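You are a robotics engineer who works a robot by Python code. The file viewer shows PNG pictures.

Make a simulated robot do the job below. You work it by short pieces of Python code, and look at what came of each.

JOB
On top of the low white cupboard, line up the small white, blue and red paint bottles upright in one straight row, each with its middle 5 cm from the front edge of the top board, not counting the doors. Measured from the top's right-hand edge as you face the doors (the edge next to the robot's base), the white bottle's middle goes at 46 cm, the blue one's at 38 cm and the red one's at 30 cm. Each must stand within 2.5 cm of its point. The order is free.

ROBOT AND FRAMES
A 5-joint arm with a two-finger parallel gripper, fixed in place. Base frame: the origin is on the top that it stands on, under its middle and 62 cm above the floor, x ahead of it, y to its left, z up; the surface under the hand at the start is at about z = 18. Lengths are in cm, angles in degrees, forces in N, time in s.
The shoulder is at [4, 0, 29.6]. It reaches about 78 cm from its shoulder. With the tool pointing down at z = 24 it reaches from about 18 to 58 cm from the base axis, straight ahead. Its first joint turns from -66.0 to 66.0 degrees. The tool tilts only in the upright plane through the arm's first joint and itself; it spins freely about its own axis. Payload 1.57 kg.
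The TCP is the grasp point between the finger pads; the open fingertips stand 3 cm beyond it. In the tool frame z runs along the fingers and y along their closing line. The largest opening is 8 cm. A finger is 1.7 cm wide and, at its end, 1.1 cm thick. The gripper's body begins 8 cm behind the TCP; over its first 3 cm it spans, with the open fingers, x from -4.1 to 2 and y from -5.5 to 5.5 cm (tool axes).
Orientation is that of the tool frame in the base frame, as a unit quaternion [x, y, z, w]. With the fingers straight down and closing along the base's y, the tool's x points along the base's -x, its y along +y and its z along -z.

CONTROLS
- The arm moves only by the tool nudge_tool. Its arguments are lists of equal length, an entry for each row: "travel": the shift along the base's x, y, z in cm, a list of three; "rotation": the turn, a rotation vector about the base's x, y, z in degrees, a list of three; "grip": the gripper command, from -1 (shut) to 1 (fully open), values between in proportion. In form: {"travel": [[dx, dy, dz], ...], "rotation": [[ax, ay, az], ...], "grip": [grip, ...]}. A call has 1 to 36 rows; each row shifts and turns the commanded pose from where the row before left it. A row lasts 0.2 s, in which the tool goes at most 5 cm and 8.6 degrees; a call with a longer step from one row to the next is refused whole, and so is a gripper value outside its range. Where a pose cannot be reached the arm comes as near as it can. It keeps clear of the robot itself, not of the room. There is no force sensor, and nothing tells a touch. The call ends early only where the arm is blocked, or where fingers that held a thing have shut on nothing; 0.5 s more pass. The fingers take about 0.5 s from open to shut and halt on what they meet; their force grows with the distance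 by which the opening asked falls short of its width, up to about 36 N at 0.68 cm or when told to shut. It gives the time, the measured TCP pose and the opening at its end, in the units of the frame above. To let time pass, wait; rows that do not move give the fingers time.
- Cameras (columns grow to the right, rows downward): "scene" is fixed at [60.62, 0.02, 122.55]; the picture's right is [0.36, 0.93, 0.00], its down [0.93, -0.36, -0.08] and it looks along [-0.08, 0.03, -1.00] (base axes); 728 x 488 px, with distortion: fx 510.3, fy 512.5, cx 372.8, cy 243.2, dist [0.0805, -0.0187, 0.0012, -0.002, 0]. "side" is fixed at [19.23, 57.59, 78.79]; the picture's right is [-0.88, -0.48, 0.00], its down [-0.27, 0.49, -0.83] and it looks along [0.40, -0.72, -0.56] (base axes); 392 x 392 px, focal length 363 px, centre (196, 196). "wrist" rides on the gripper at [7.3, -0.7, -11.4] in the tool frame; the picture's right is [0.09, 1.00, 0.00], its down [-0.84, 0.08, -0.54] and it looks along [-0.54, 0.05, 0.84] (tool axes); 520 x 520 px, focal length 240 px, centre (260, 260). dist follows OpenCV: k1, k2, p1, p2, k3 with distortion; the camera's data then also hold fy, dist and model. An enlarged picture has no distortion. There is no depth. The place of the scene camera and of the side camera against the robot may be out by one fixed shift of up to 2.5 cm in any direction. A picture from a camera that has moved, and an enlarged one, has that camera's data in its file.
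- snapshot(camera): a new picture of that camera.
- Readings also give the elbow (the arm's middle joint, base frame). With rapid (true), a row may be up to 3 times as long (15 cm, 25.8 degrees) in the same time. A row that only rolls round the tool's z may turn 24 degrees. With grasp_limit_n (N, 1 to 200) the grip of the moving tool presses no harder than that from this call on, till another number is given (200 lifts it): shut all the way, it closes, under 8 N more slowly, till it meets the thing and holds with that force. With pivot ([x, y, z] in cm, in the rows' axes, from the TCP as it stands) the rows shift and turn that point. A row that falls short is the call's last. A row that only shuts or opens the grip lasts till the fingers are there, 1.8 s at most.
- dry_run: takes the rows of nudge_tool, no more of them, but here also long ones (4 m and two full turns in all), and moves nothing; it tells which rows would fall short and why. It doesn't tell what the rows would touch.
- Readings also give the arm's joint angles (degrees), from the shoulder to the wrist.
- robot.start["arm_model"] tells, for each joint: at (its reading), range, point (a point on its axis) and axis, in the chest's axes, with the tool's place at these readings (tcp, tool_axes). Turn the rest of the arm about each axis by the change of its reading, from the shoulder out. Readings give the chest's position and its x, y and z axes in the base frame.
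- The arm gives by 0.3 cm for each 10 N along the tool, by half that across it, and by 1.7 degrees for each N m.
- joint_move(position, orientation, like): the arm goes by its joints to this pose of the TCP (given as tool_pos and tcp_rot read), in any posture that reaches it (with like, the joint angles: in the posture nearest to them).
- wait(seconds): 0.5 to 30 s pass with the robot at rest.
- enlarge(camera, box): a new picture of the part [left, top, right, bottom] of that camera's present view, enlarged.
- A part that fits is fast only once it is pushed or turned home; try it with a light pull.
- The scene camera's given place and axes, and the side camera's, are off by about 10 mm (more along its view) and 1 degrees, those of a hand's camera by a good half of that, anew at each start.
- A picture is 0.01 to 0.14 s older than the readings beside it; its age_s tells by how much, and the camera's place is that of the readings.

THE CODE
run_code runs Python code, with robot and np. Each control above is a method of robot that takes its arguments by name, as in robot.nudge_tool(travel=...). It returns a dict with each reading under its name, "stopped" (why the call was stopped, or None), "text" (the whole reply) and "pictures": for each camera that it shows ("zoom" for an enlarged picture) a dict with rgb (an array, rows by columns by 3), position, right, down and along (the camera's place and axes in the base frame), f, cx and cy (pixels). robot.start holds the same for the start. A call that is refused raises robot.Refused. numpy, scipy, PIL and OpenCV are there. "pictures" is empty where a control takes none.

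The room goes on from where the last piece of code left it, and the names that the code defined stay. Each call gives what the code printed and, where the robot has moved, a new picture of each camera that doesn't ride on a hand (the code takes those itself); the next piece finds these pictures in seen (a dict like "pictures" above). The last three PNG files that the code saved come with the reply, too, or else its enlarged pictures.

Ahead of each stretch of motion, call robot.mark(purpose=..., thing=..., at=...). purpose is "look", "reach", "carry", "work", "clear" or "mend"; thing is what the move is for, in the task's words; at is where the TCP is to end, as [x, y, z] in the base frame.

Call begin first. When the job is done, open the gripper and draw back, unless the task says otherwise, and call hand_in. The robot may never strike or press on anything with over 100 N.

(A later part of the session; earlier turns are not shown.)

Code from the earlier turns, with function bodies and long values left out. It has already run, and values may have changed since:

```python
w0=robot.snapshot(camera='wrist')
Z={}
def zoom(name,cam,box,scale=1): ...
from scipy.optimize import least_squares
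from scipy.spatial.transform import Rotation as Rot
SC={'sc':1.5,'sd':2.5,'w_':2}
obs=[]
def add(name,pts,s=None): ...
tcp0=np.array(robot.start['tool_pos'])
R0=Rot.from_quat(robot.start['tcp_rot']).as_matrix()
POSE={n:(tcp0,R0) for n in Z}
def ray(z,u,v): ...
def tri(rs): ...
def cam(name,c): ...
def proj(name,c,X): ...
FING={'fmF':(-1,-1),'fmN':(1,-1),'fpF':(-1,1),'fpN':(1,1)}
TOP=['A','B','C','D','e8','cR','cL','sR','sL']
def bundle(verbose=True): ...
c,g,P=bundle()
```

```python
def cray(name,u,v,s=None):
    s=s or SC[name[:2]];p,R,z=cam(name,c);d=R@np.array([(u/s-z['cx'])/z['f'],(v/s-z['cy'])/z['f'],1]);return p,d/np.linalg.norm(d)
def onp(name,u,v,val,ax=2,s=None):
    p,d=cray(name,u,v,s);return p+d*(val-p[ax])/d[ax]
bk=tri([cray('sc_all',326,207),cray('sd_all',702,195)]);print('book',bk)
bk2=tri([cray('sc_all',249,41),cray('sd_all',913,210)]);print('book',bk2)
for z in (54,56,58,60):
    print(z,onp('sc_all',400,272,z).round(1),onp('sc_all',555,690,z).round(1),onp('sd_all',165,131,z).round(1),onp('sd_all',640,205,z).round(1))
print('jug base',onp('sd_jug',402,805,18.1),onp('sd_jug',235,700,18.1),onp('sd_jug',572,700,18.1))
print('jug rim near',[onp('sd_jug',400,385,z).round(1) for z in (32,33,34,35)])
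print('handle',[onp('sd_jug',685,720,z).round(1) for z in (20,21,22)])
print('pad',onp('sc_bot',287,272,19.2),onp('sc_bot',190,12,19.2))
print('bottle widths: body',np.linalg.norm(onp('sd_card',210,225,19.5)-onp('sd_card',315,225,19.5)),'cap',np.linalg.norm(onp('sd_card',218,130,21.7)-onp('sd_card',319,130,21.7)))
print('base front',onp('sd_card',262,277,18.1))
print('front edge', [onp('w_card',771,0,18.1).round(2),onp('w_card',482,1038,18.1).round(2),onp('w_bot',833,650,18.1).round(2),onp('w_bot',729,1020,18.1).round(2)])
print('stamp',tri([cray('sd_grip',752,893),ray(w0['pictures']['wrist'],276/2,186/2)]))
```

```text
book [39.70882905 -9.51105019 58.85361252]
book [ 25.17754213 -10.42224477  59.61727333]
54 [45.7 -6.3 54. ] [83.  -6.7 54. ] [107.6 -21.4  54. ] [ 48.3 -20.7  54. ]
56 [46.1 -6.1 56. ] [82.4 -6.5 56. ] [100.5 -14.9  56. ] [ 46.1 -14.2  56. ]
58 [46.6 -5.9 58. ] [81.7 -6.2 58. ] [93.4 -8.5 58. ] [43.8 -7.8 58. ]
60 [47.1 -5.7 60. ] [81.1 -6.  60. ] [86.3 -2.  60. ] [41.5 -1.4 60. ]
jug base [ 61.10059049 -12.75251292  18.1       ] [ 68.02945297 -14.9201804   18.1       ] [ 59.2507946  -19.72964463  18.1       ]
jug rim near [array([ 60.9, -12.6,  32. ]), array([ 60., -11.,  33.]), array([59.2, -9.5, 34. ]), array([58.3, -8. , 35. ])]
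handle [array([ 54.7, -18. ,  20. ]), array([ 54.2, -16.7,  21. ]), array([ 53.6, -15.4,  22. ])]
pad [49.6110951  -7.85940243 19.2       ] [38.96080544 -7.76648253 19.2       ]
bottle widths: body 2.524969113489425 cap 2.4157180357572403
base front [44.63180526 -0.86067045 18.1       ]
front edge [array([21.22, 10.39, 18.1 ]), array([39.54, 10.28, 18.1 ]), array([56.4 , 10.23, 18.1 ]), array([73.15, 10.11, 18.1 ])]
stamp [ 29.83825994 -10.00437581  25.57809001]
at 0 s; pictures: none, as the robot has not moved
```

```python
from scipy.interpolate import PchipInterpolator
RD=Rot.from_matrix(np.diag([-1.,1,-1]))
def ori(p,tilt): return Rot.from_euler('z',np.arctan2(p[1],p[0]))*Rot.from_euler('y',-tilt,degrees=True)*RD
def tz(p,tilt): return ori(p,tilt).apply([0,0,1])
ZT=18.1
def gpose(xy,tilt,tip=0.9,h=1.9):
    t=tz(xy,tilt);G=np.array([xy[0],xy[1],ZT+h]);return G+t*((h-tip)/np.cos(np.radians(tilt))-3)
last=robot.start
def state():
    p=np.array(last['tool_pos']);R=Rot.from_quat(last['tcp_rot']);t=R.apply([0,0,1]);a=np.arctan2(p[1],p[0])
    return p,R,np.degrees(np.arctan2(t[0]*np.cos(a)+t[1]*np.sin(a),-t[2]))
def rows(wps,n,g0,g1=None,start=None):
    p0,R0_,t0=start or state()
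    W=np.array([np.r_[p0,t0]]+[np.r_[p,t] for p,t in wps])
    s=np.r_[0,np.cumsum(np.linalg.norm(np.diff(W[:,:3],axis=0),axis=1))];s/=s[-1]
    f=PchipInterpolator(s,W);u=np.arange(1,n+1)/n;u=u*u*(3-2*u)
    T=[];Rr=[];pp=p0;Rp=R0_
    for q in f(u):
        R=ori(q[:3],q[3]);T.append((q[:3]-pp).tolist());Rr.append(np.degrees((R*Rp.inv()).as_rotvec()).tolist());pp=q[:3];Rp=R
    G=[float(g0 if g1 is None else g1)]*n
    return dict(travel=T,rotation=Rr,grip=G)
def go(r,**k):
    global last
    last=robot.nudge_tool(**r,**k);print(last['text'],last['stopped']);return last
OPEN=0.375
TG={'red':np.array([47.5,5.25]),'blue':np.array([55.5,5.25]),'white':np.array([63.5,5.25])}
TILT={'blue':10,'white':20,'red':26}
for k in TILT:
    for nm,xy in (('pick',P[k][:2]),('put',TG[k])):
        g_=gpose(xy,TILT[k])
        print(k,nm,g_.round(2),robot.dry_run(**rows([(g_+[0,0,6],TILT[k]),(g_,TILT[k])],20,OPEN))['text'])
gb=gpose(P['blue'][:2],10);pre=gb-5*tz(gb,10)
robot.mark(purpose='reach',thing='blue paint bottle',at=gb.round(2).tolist())
go(rows([(pre+[-1.2,0.2,2.5],9),(pre,10)],8,OPEN))
def wz(name,box,s=2):
    zoom(name,'wrist',box,s);p,R,_=state();POSE[name]=(p,R.as_matrix())
wz('w_1',[140,130,380,370])
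wz('w_1b',[260,0,520,260])
zoom('sd_1','side',[170,190,270,290],2.5);POSE['sd_1']=POSE['w_1']
```

```text
blue pick [44.89 -2.05 21.95] every row is in reach
blue put [55.16  5.22 21.95] every row is in reach
white pick [52.49 -5.51 21.82] every row is in reach
white put [62.84  5.2  21.82] every row is in reach
red pick [65.22 -3.64 21.7 ] every row is in reach
red put [46.68  5.16 21.7 ] every row is in reach
clock: 2.0
tool_pos: [44.12, -1.87, 26.78]
tcp_rot: [0.025, 0.996, -0.001, 0.086]
gripper_width: 5.5
joint angles: [2.5, 9.8, 0.0, 97.2, 0.0, 63.0, 0.3]
elbow: [10.9, -0.45, 54.73]
joints allow a turn about the tool's z of: [170.0, -170.0]
chest position: [0.11, 0.06, 29.5]
chest axes: [[1.0, 0.0, 0.0], [0.0, 1.0, 0.0], [0.0, 0.0, 1.0]] None
w_1 (520, 520, 3) 518.8 260.0 281.7
w_1b (520, 520, 3) 478.9 0.0 520.0
sd_1 (392, 392, 3) 1422.4 101.9 23.5
at 2 s; pictures: scene, side, w_1.png, w_1b.png, sd_1.png
```

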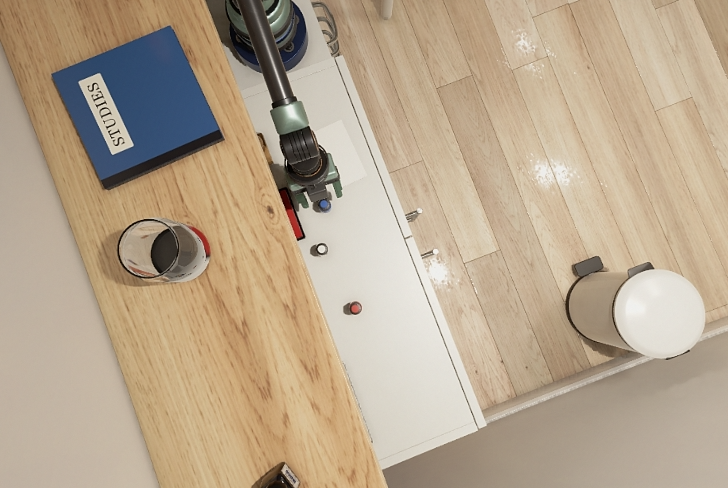

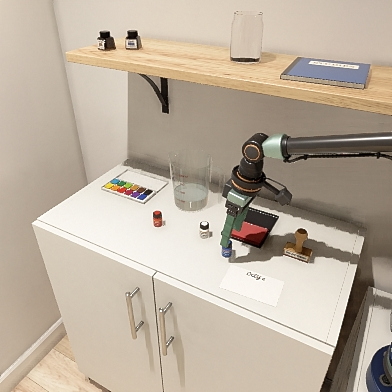

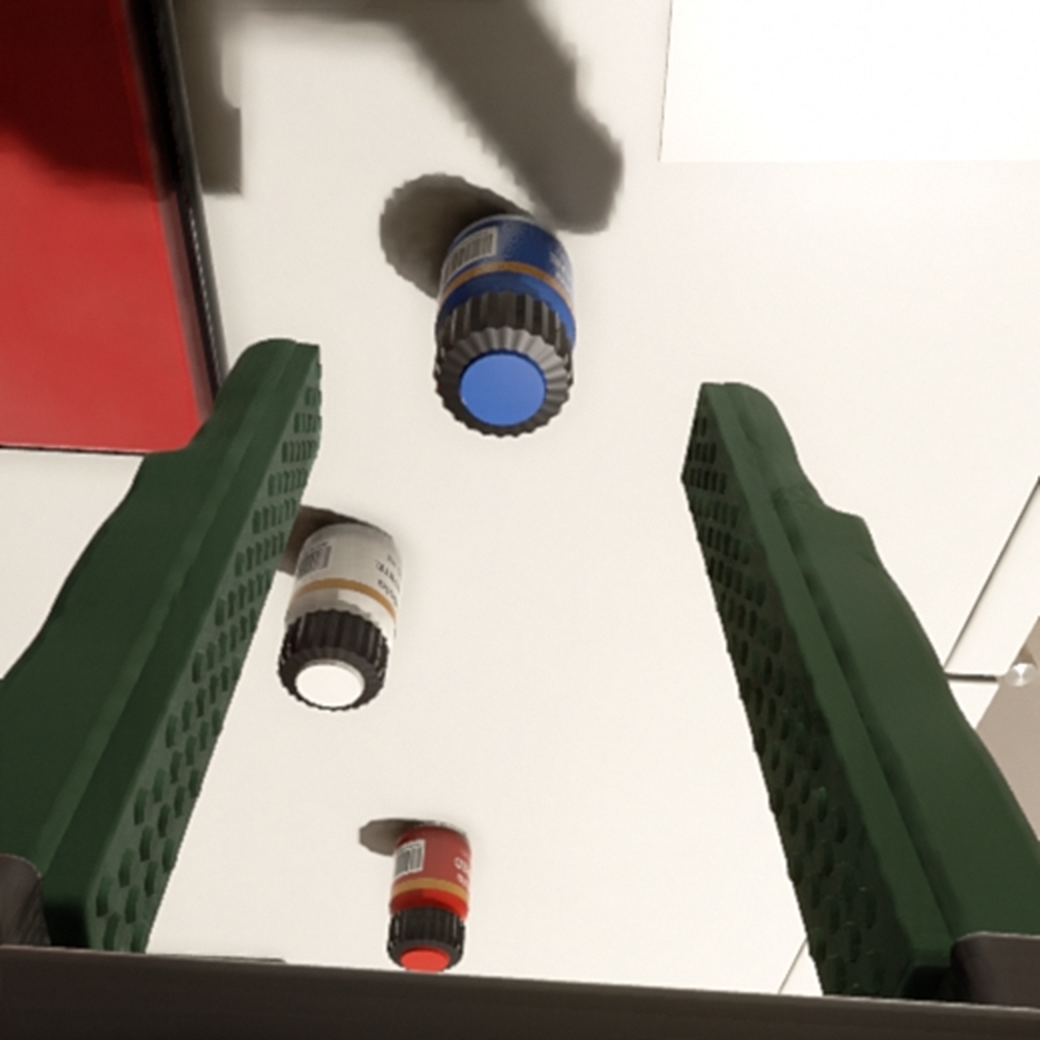

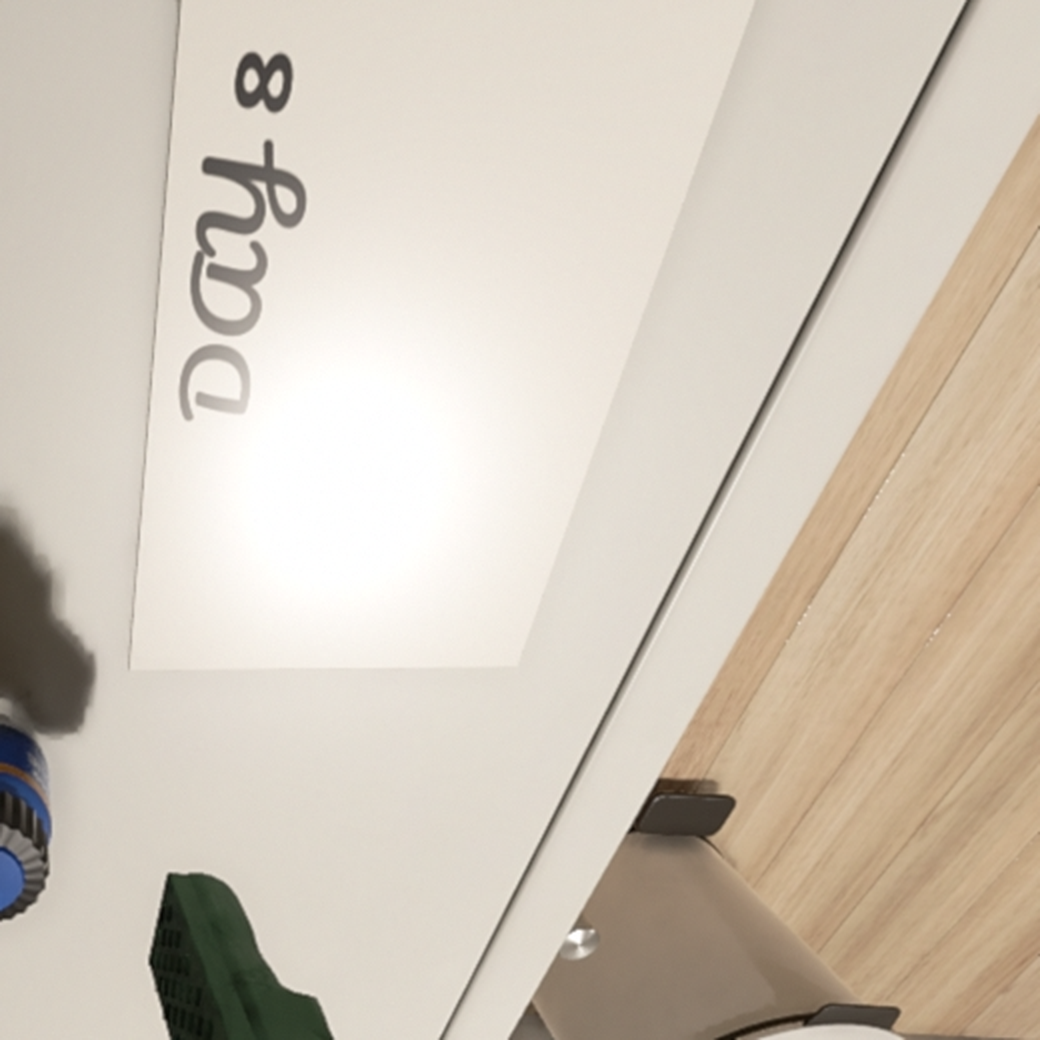

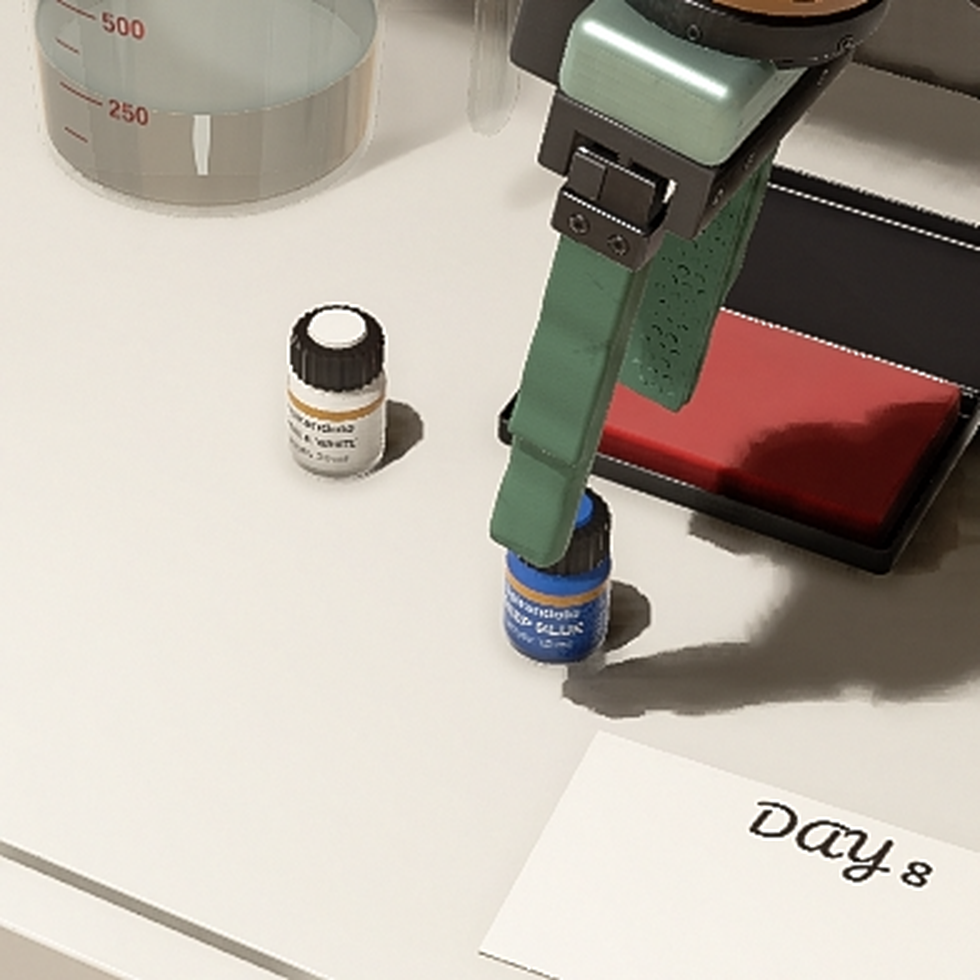

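```python
print(proj('w_1',c,P['blue'])*2,proj('w_1',c,P['white'])*2,proj('w_1',c,P['A'])*2)
add('w_1',dict(blue=(502,389),white=(330,684),red=(426,960),A=(660,161),h2=(1020,673)))
add('w_1b',dict(A=(130,669),B=(519,666),e8=(264,82)))
c,g,P=bundle()
print('base front',onp('sd_card',262,277,g[0]))
```

```text
[503.38191397 380.97366671] [328.72387089 681.62715274] [664.10026428 151.79658119]
cost 17.067501908860123 cams [ 0.1   0.19  0.92 -0.96  0.74 -0.08 -0.07 -0.24 -0.6   0.14 -0.32  0.11
  0.09  0.53  0.23 -0.73  0.25 -0.32  0.9   0.42 -0.09]
zt,hb,fw,fl [18.13  4.05  0.82  2.81] [0.18 0.06 0.04 0.15]
A [43.    0.62 18.14] [0.07 0.06 0.18]
B [42.48  8.19 18.13] [0.07 0.07 0.18]
C [30.33 -0.2  18.12] [0.07 0.09 0.18]
D [29.8   7.34 18.11] [0.07 0.09 0.18]
blue [45.4  -2.07 22.18] [0.07 0.05 0.16]
cL [97.39 10.23 18.12] [0.32 0.21 0.18]
cR [17.16 10.57 18.12] [0.14 0.14 0.18]
dL [97.17 12.19 17.93] [0.33 0.22 0.27]
dR [17.31 12.56 17.73] [0.15 0.16 0.28]
e8 [34.71  1.29 18.14] [0.06 0.07 0.18]
h2 [61.92 16.18 13.31] [0.15 0.12 0.21]
red [66.51 -3.67 22.18] [0.15 0.09 0.16]
sL [95.61 10.22 18.12] [0.31 0.21 0.18]
sR [18.92 10.56 18.12] [0.14 0.14 0.18]
white [53.44 -5.62 22.17] [0.1  0.06 0.16]
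[('sc_card', 'fpF', array([-1.7, -0.1]))]
base front [44.80801337 -0.83898435 18.12566128]
at 2 s; pictures: none, as the robot has not moved
```

```python
ZT=18.1
TG={'red':np.array([47.35,5.4]),'blue':np.array([55.35,5.4]),'white':np.array([63.35,5.4])}
gb=gpose(P['blue'][:2],10,tip=0.75)
robot.mark(purpose='reach',thing='blue paint bottle',at=gb.round(2).tolist())
def withgrip(r,gv,n=1):
    r['travel']+=[[0,0,0]]*(n+1);r['rotation']+=[[0,0,0]]*(n+1);r['grip']+=[r['grip'][-1]]+[gv]*n;return r
go(withgrip(rows([(gb,10)],5,OPEN),-1),grasp_limit_n=14)
wz('w_2',[140,130,380,370])
zoom('sd_2','side',[170,190,270,290],2.5)
```

```text
clock: 5.6
tool_pos: [44.96, -2.21, 21.86]
tcp_rot: [0.019, 0.996, -0.003, 0.086]
gripper_width: 2.46
joint angles: [2.8, 15.0, 0.0, 100.5, 0.0, 54.5, -0.5]
elbow: [13.0, -0.56, 53.79]
joints allow a turn about the tool's z of: [170.0, -170.0]
chest position: [0.11, 0.06, 29.5]
chest axes: [[1.0, 0.0, 0.0], [0.0, 1.0, 0.0], [0.0, 0.0, 1.0]] None
w_2 (520, 520, 3) 518.8 260.0 281.7
sd_2 (392, 392, 3) 1422.4 101.9 23.5
at 6 s; pictures: scene, side, w_2.png, sd_2.png
```

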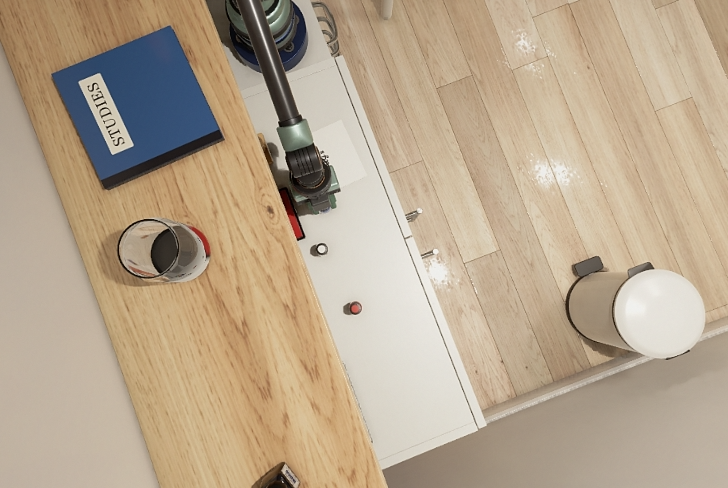

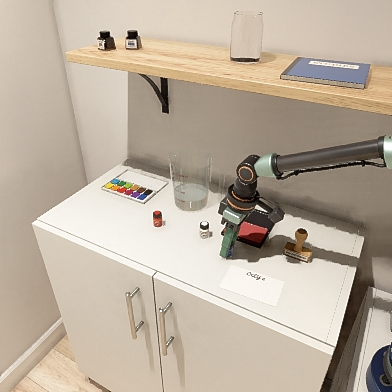

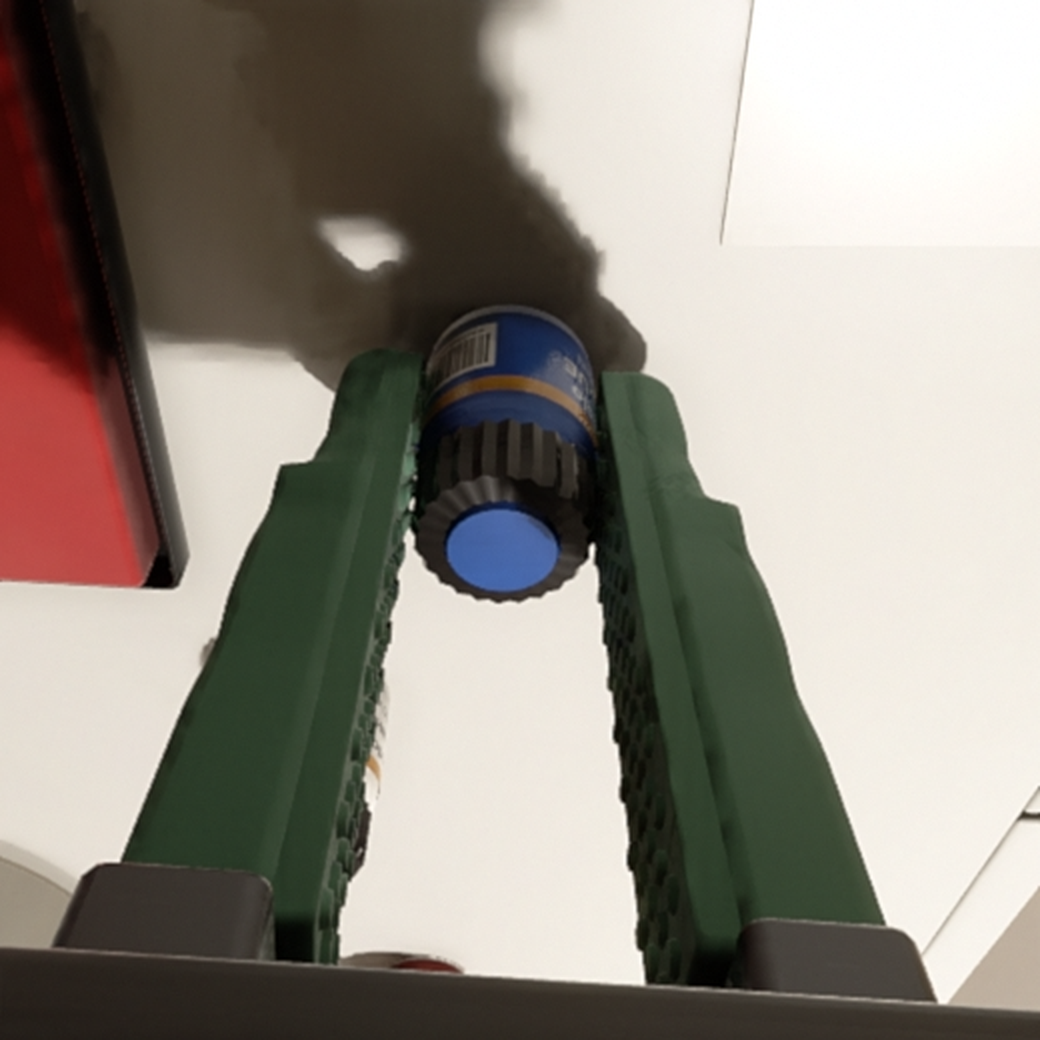

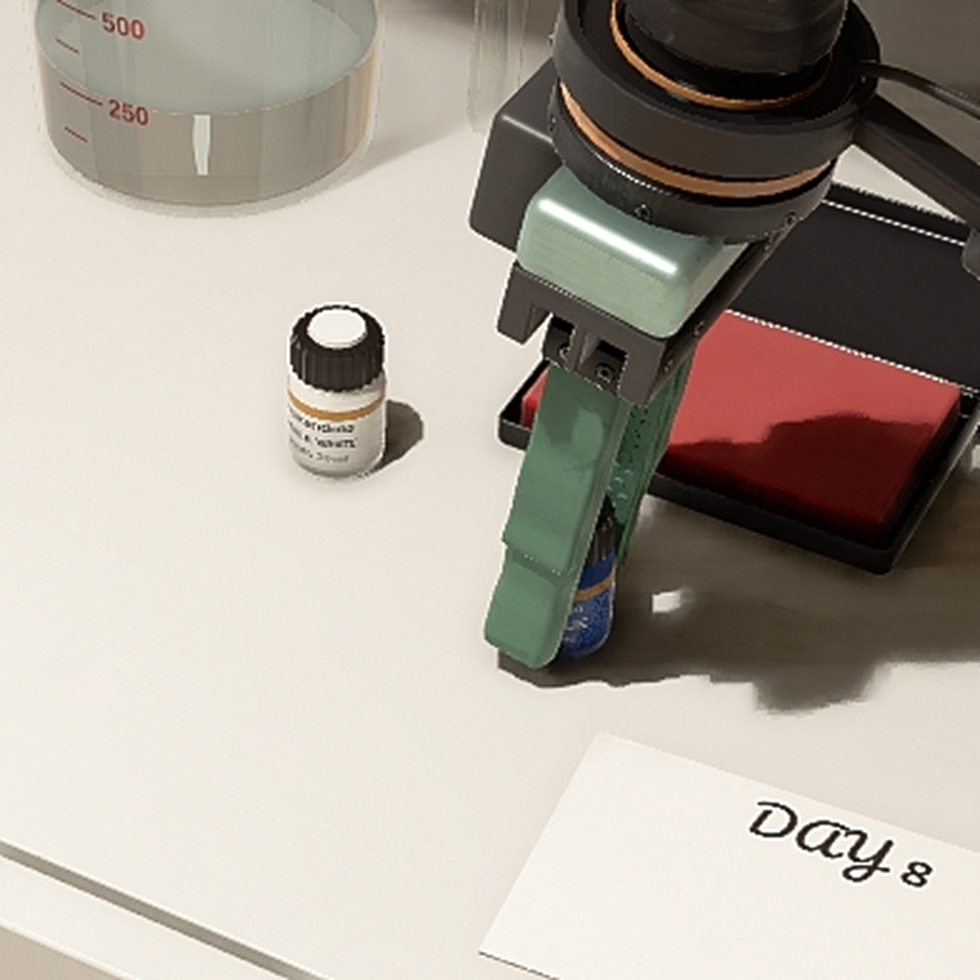

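```python
p_,R_,t_=state()
CMD=[np.array([44.96,-2.2,21.87]),R_,10.0]
def cgo(wps,n,g0,g1=None,post=None,**k):
    global CMD
    r=rows(wps,n,g0,g1,start=tuple(CMD))
    if post is not None: r=withgrip(r,post)
    out=go(r,**k)
    CMD=[np.array(wps[-1][0],float),ori(wps[-1][0],wps[-1][1]),wps[-1][1]]
    print('cmd',CMD[0].round(2));return out
def arc(a,b,h,tilt):
    d=b-a;up=np.array([0,0,1.])
    return [(a+0.03*d+0.6*h*up,tilt),(a+0.25*d+h*up,tilt),(a+0.75*d+h*up,tilt),(a+0.98*d+0.55*h*up,tilt),(b+0.6*up,tilt),(b,tilt)]
pb=gpose(TG['blue'],10,tip=0.75);pb[2]=CMD[0][2]
robot.mark(purpose='carry',thing='blue paint bottle',at=pb.round(2).tolist())
cgo(arc(CMD[0],pb,3,10),13,-1)
wz('w_3',[140,130,380,370])
zoom('sd_3','side',[130,190,230,290],2.5)
```

```text
clock: 7.8
tool_pos: [51.75, 2.73, 24.81]
tcp_rot: [-0.024, 0.996, 0.002, 0.087]
gripper_width: 0.95
joint angles: [-3.0, 28.0, 0.0, 76.5, 0.0, 65.6, 0.2]
elbow: [18.46, 1.04, 51.6]
joints allow a turn about the tool's z of: [170.0, -170.0]
chest position: [0.11, 0.06, 29.5]
chest axes: [[1.0, 0.0, 0.0], [0.0, 1.0, 0.0], [0.0, 0.0, 1.0]]
stopped in row 8: the held thing left the tool; the commanded pose is now the measured one stopped in row 8: the held thing left the tool; the commanded pose is now the measured one
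cmd [55.03  5.37 21.87]
w_3 (520, 520, 3) 518.8 260.0 281.7
sd_3 (392, 392, 3) 1422.4 258.7 23.5
at 8 s; pictures: scene, side, w_3.png, sd_3.png
```

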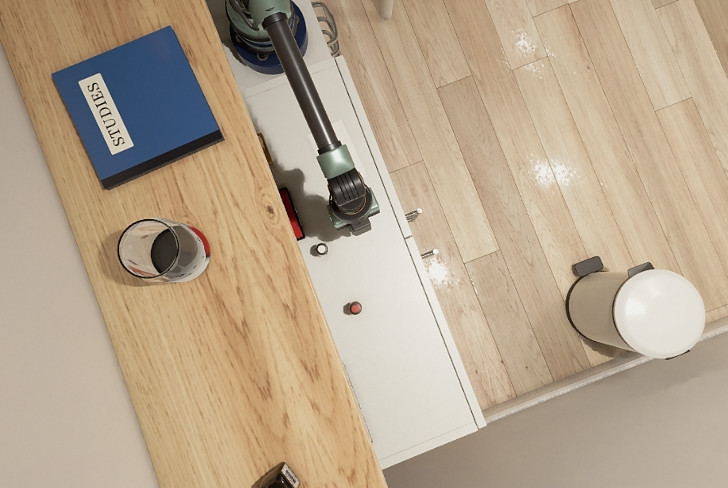

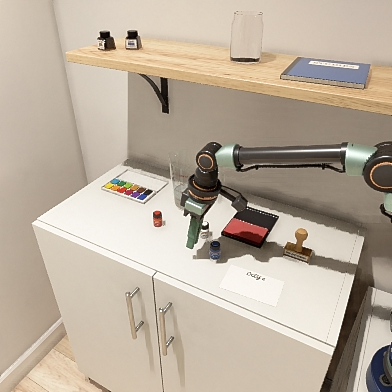

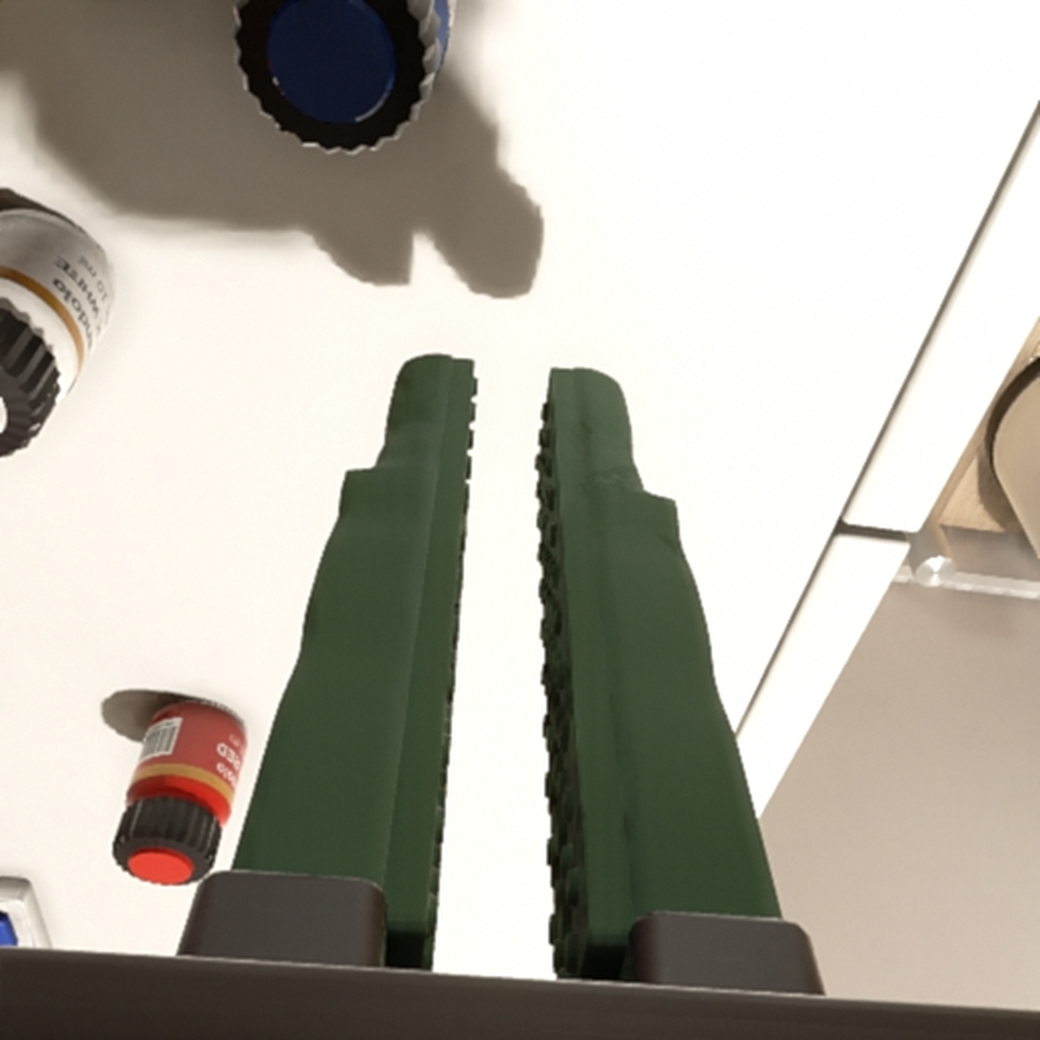

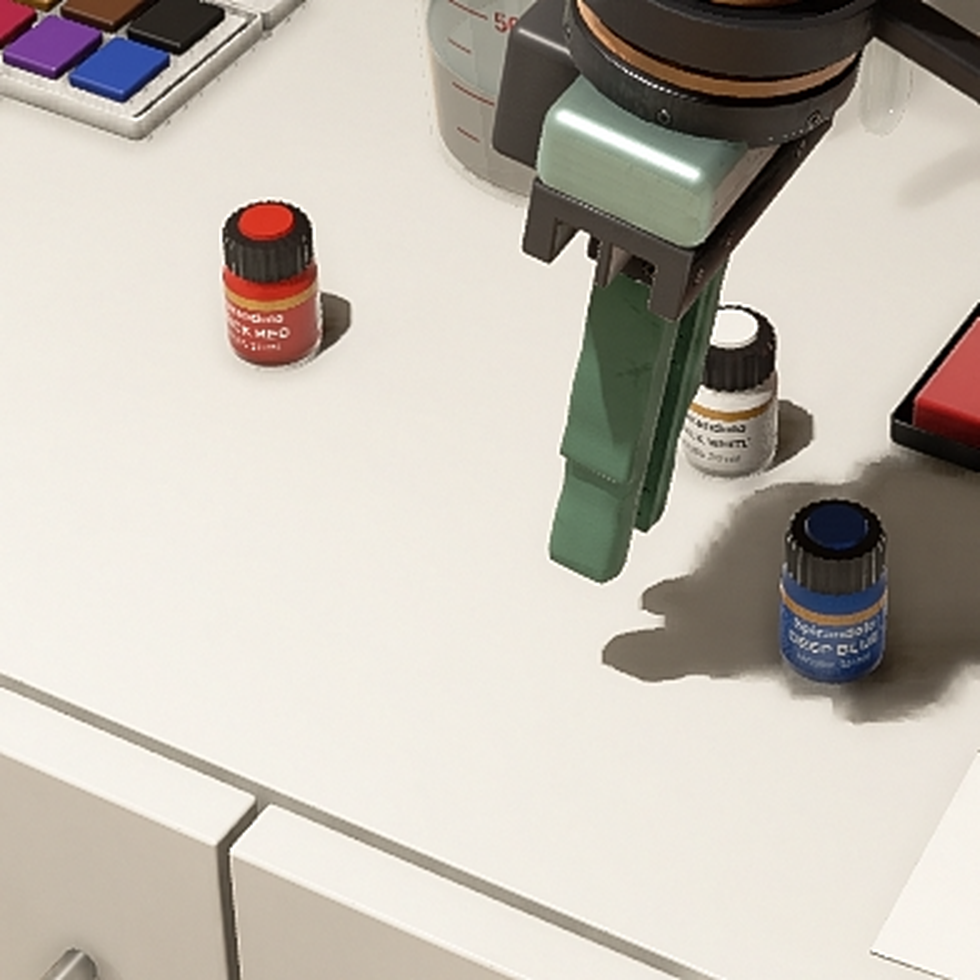

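```python
p_,R_,t_=state();CMD=[p_,R_,t_]
t2,R2=POSE['w_2']
X=onp('w_2',502,549,22.18);print('cap in grasp',X,'tool frame',R2.T@(X-t2),'body mid',R2.T@(X-[0,0,2.5]-t2))
print('base near edge',onp('w_2',514,304,18.3))
wz('w_3b',[150,40,310,200])
zoom('sc_3','scene',[280,160,430,260],1.5)
zoom('sd_3b','side',[185,215,250,280],2.5)
print(onp('sd_3',835,524,22.18),onp('w_3',331,57,22.18),tri([cray('sd_3',835,524),cray('w_3',331,57)]))
```

```text
cap in grasp [45.47845617 -2.24542565 22.18      ] tool frame [-0.56660217 -0.01637179 -0.22615421] body mid [-0.13794372 -0.00960031  2.23681272]
base near edge [44.13861563 -2.24480226 18.3       ]
w_3b (520, 520, 3) 778.3 357.5 715.0
sc_3 (485, 728, 3) 2483.1 449.8 403.2
sd_3b (392, 392, 3) 2188.3 66.3 -114.6
[47.64613831 -0.11201747 22.18      ] [47.50643882 -0.05619727 22.18      ] [ 4.75501155e+01 -4.08580041e-02  2.22403125e+01]
at 8 s; pictures: w_3b.png, sc_3.png, sd_3b.png
```

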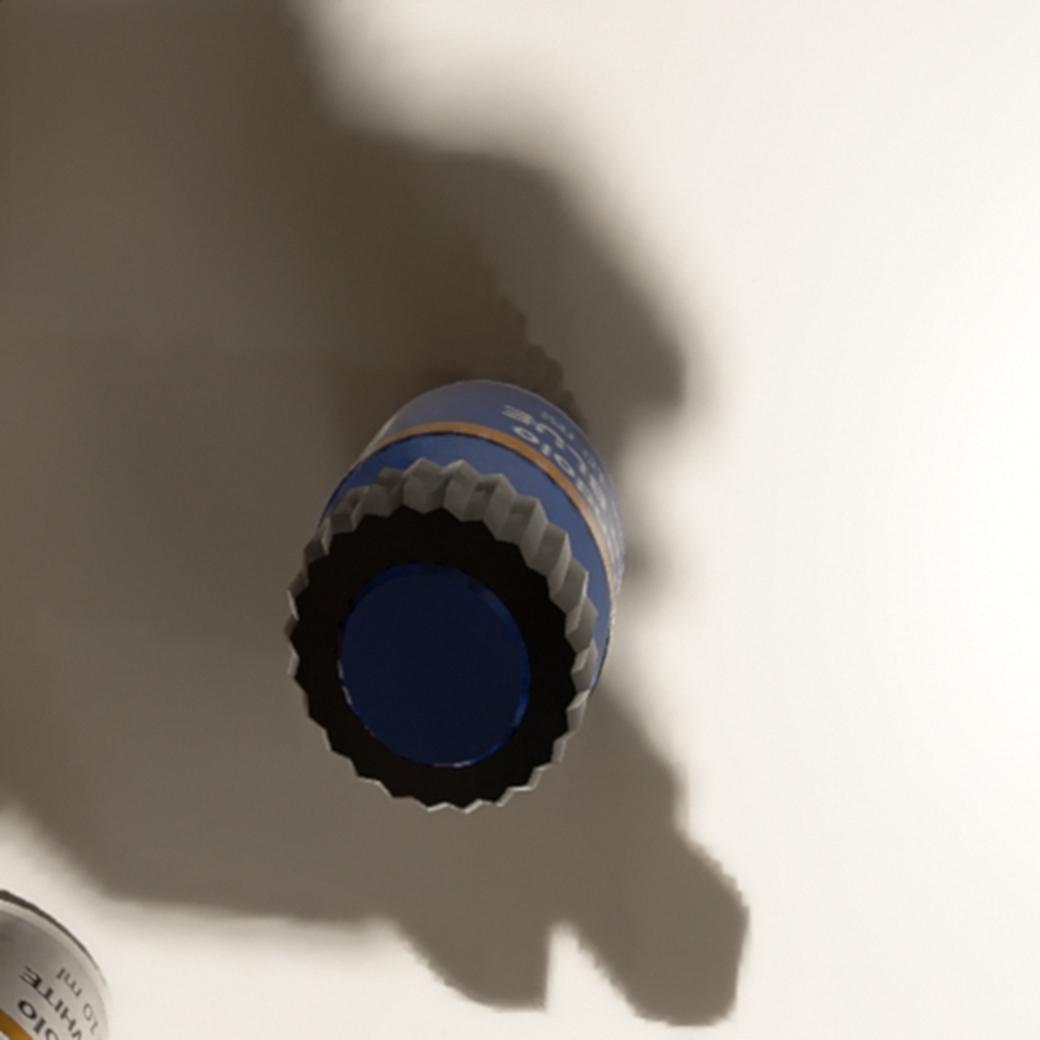

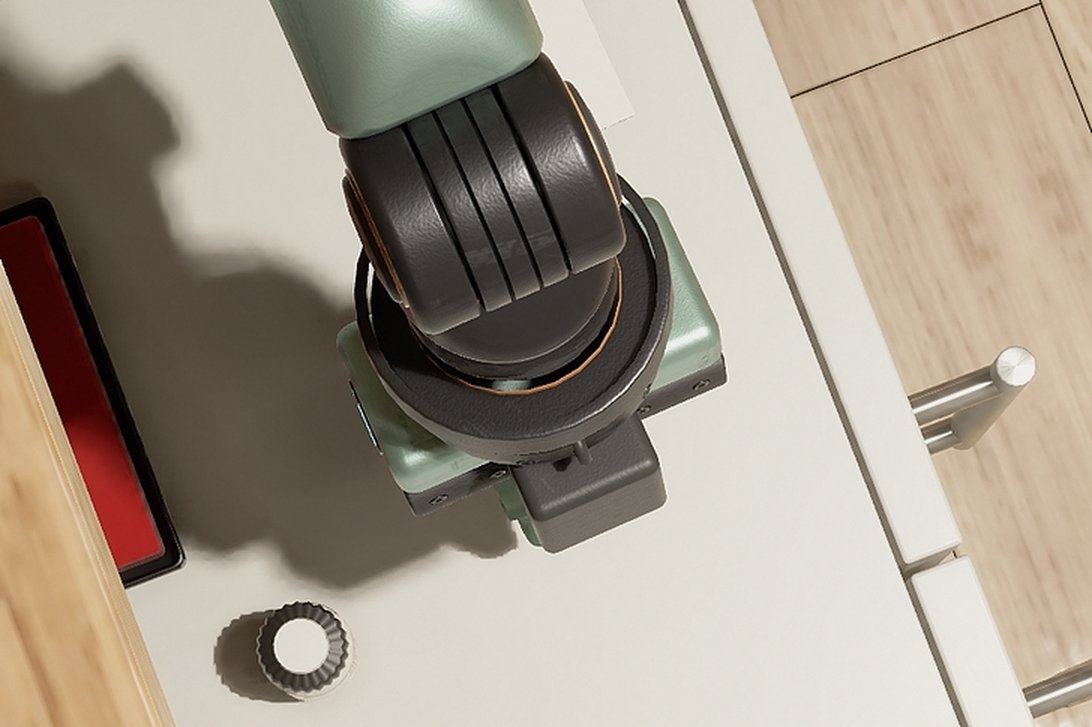

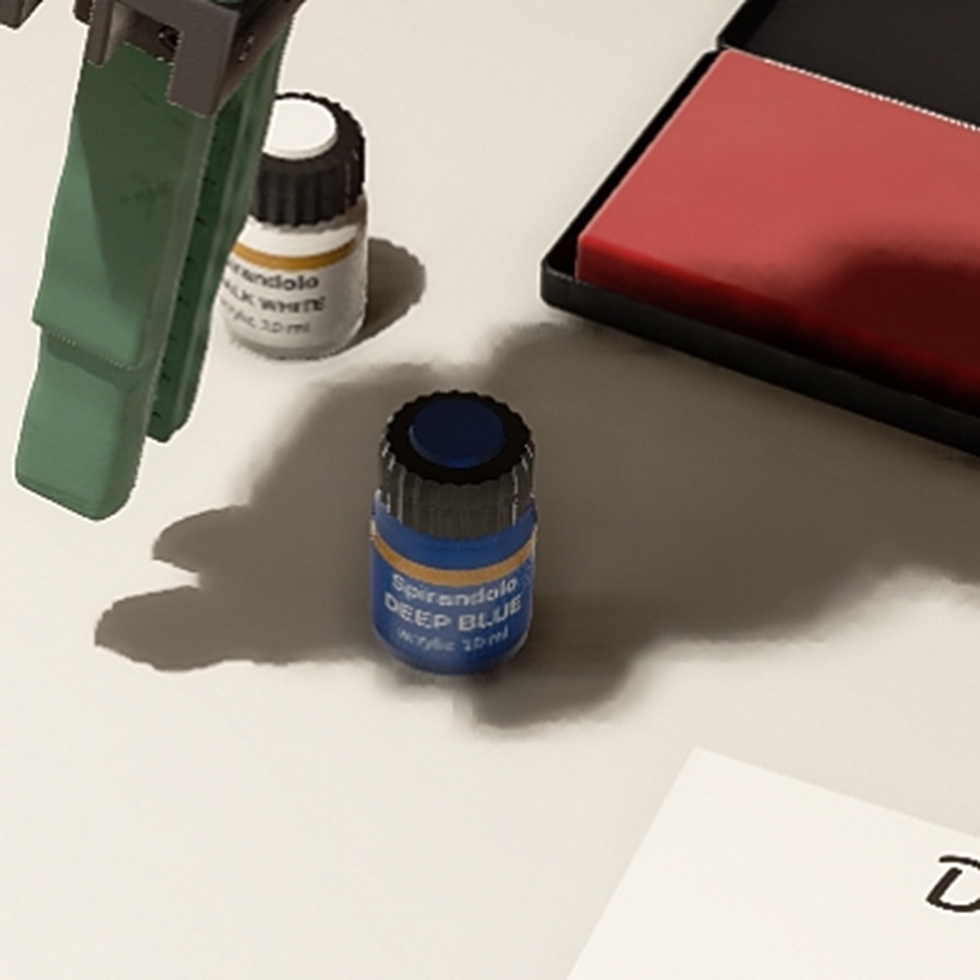

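```python
bl=np.array([47.55,-0.06])
gb=gpose(bl,10,tip=0.55)
robot.mark(purpose='mend',thing='blue paint bottle',at=gb.round(2).tolist())
cgo([(np.array([49.6,1.0,26.0]),10),(gb-3.4*tz(gb,10)+[0.4,0,0],10),(gb,10)],10,OPEN,post=-1,grasp_limit_n=30)
wz('w_4',[140,130,380,370])
zoom('sd_4','side',[185,215,250,280],2.5)
```

```text
clock: 11.7
tool_pos: [47.29, -0.0, 21.57]
tcp_rot: [-0.001, 0.996, 0.0, 0.089]
gripper_width: 2.38
joint angles: [0.0, 19.6, 0.0, 94.9, 0.0, 55.4, -0.1]
elbow: [14.62, -0.03, 53.09]
joints allow a turn about the tool's z of: [170.0, -170.0]
chest position: [0.11, 0.06, 29.5]
chest axes: [[1.0, 0.0, 0.0], [0.0, 1.0, 0.0], [0.0, 0.0, 1.0]] None
cmd [47.27 -0.06 21.6 ]
w_4 (520, 520, 3) 518.8 260.0 281.7
sd_4 (392, 392, 3) 2188.3 66.3 -114.6
at 12 s; pictures: scene, side, w_4.png, sd_4.png
```

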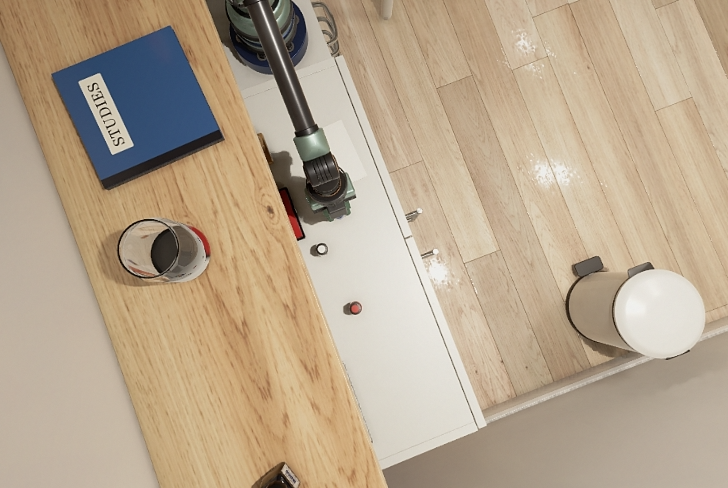

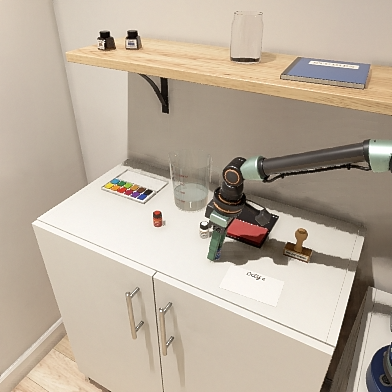

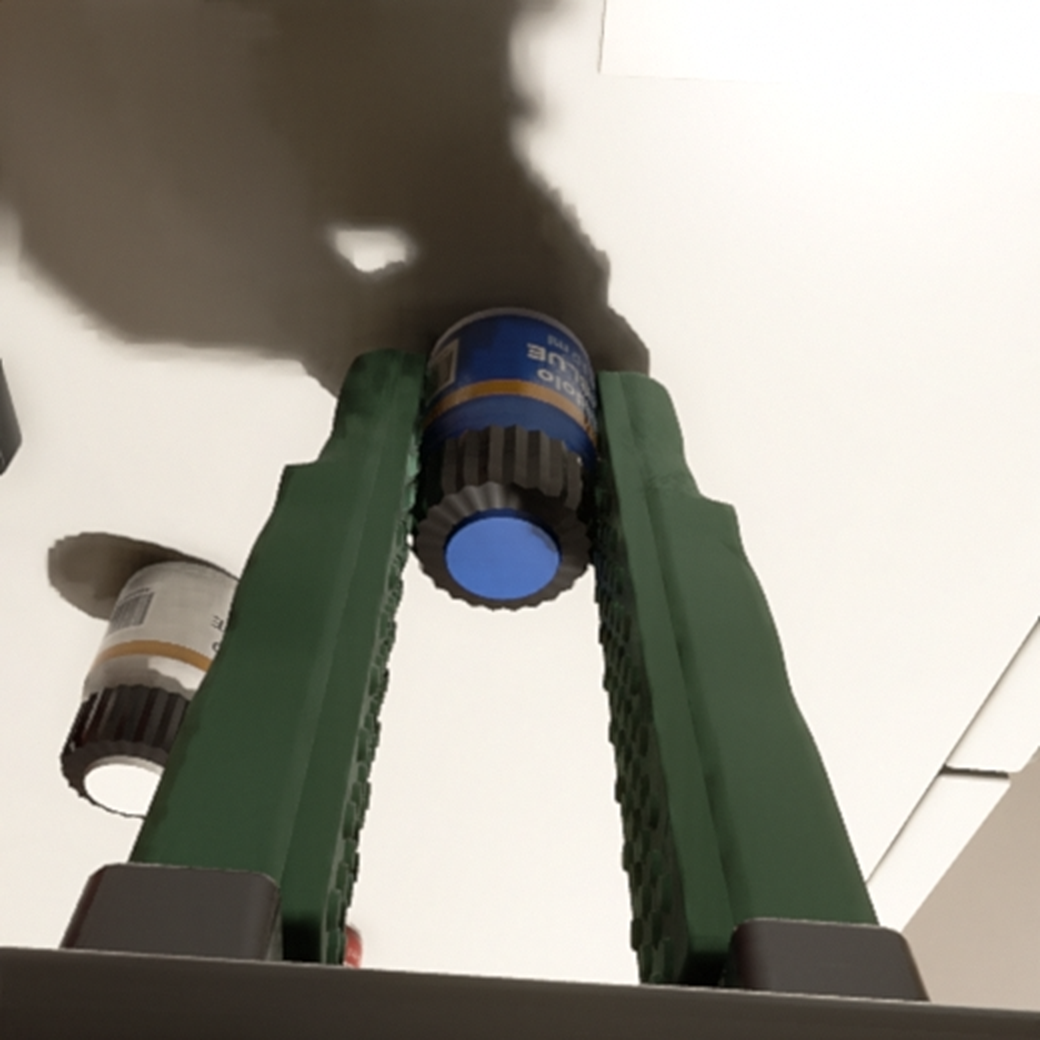

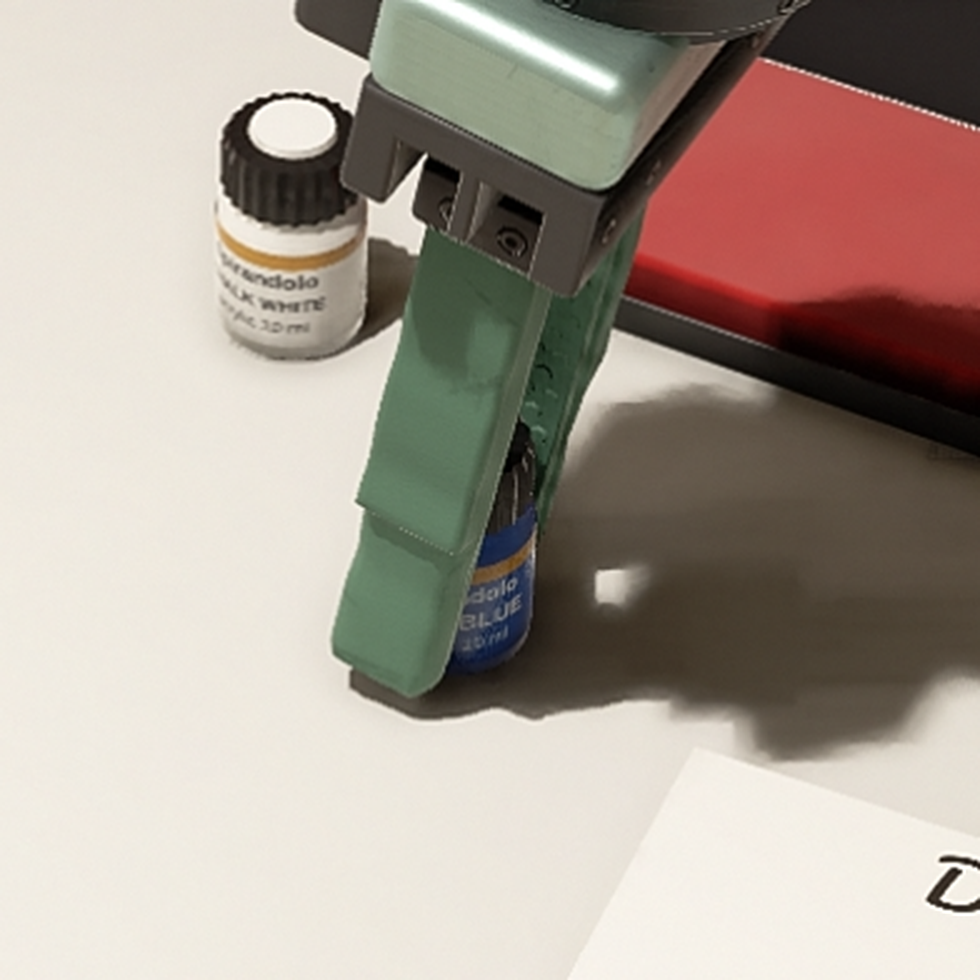

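```python
zg=CMD[0][2]
pb=gpose(TG['blue'],10,tip=0.55);pb[2]=zg
robot.mark(purpose='carry',thing='blue paint bottle',at=pb.round(2).tolist())
a=CMD[0].copy();d=pb-a
cgo([(a+0.02*d+[0,0,0.8],10),(a+0.12*d+[0,0,1.5],10)],4,-1)
wz('w_5',[140,130,380,370])
zoom('sd_5','side',[185,215,250,280],2.5)
```

```text
clock: 12.9
tool_pos: [48.12, 0.56, 23.1]
tcp_rot: [-0.005, 0.996, 0.0, 0.09]
gripper_width: 2.37
joint angles: [-0.7, 20.5, 0.0, 90.4, 0.0, 58.8, 0.1]
elbow: [15.23, 0.02, 52.73]
joints allow a turn about the tool's z of: [170.0, -170.0]
chest position: [0.11, 0.06, 29.5]
chest axes: [[1.0, 0.0, 0.0], [0.0, 1.0, 0.0], [0.0, 0.0, 1.0]] None
cmd [48.2   0.59 23.1 ]
w_5 (520, 520, 3) 518.8 260.0 281.7
sd_5 (392, 392, 3) 2188.3 66.3 -114.6
at 13 s; pictures: scene, side, w_5.png, sd_5.png
```

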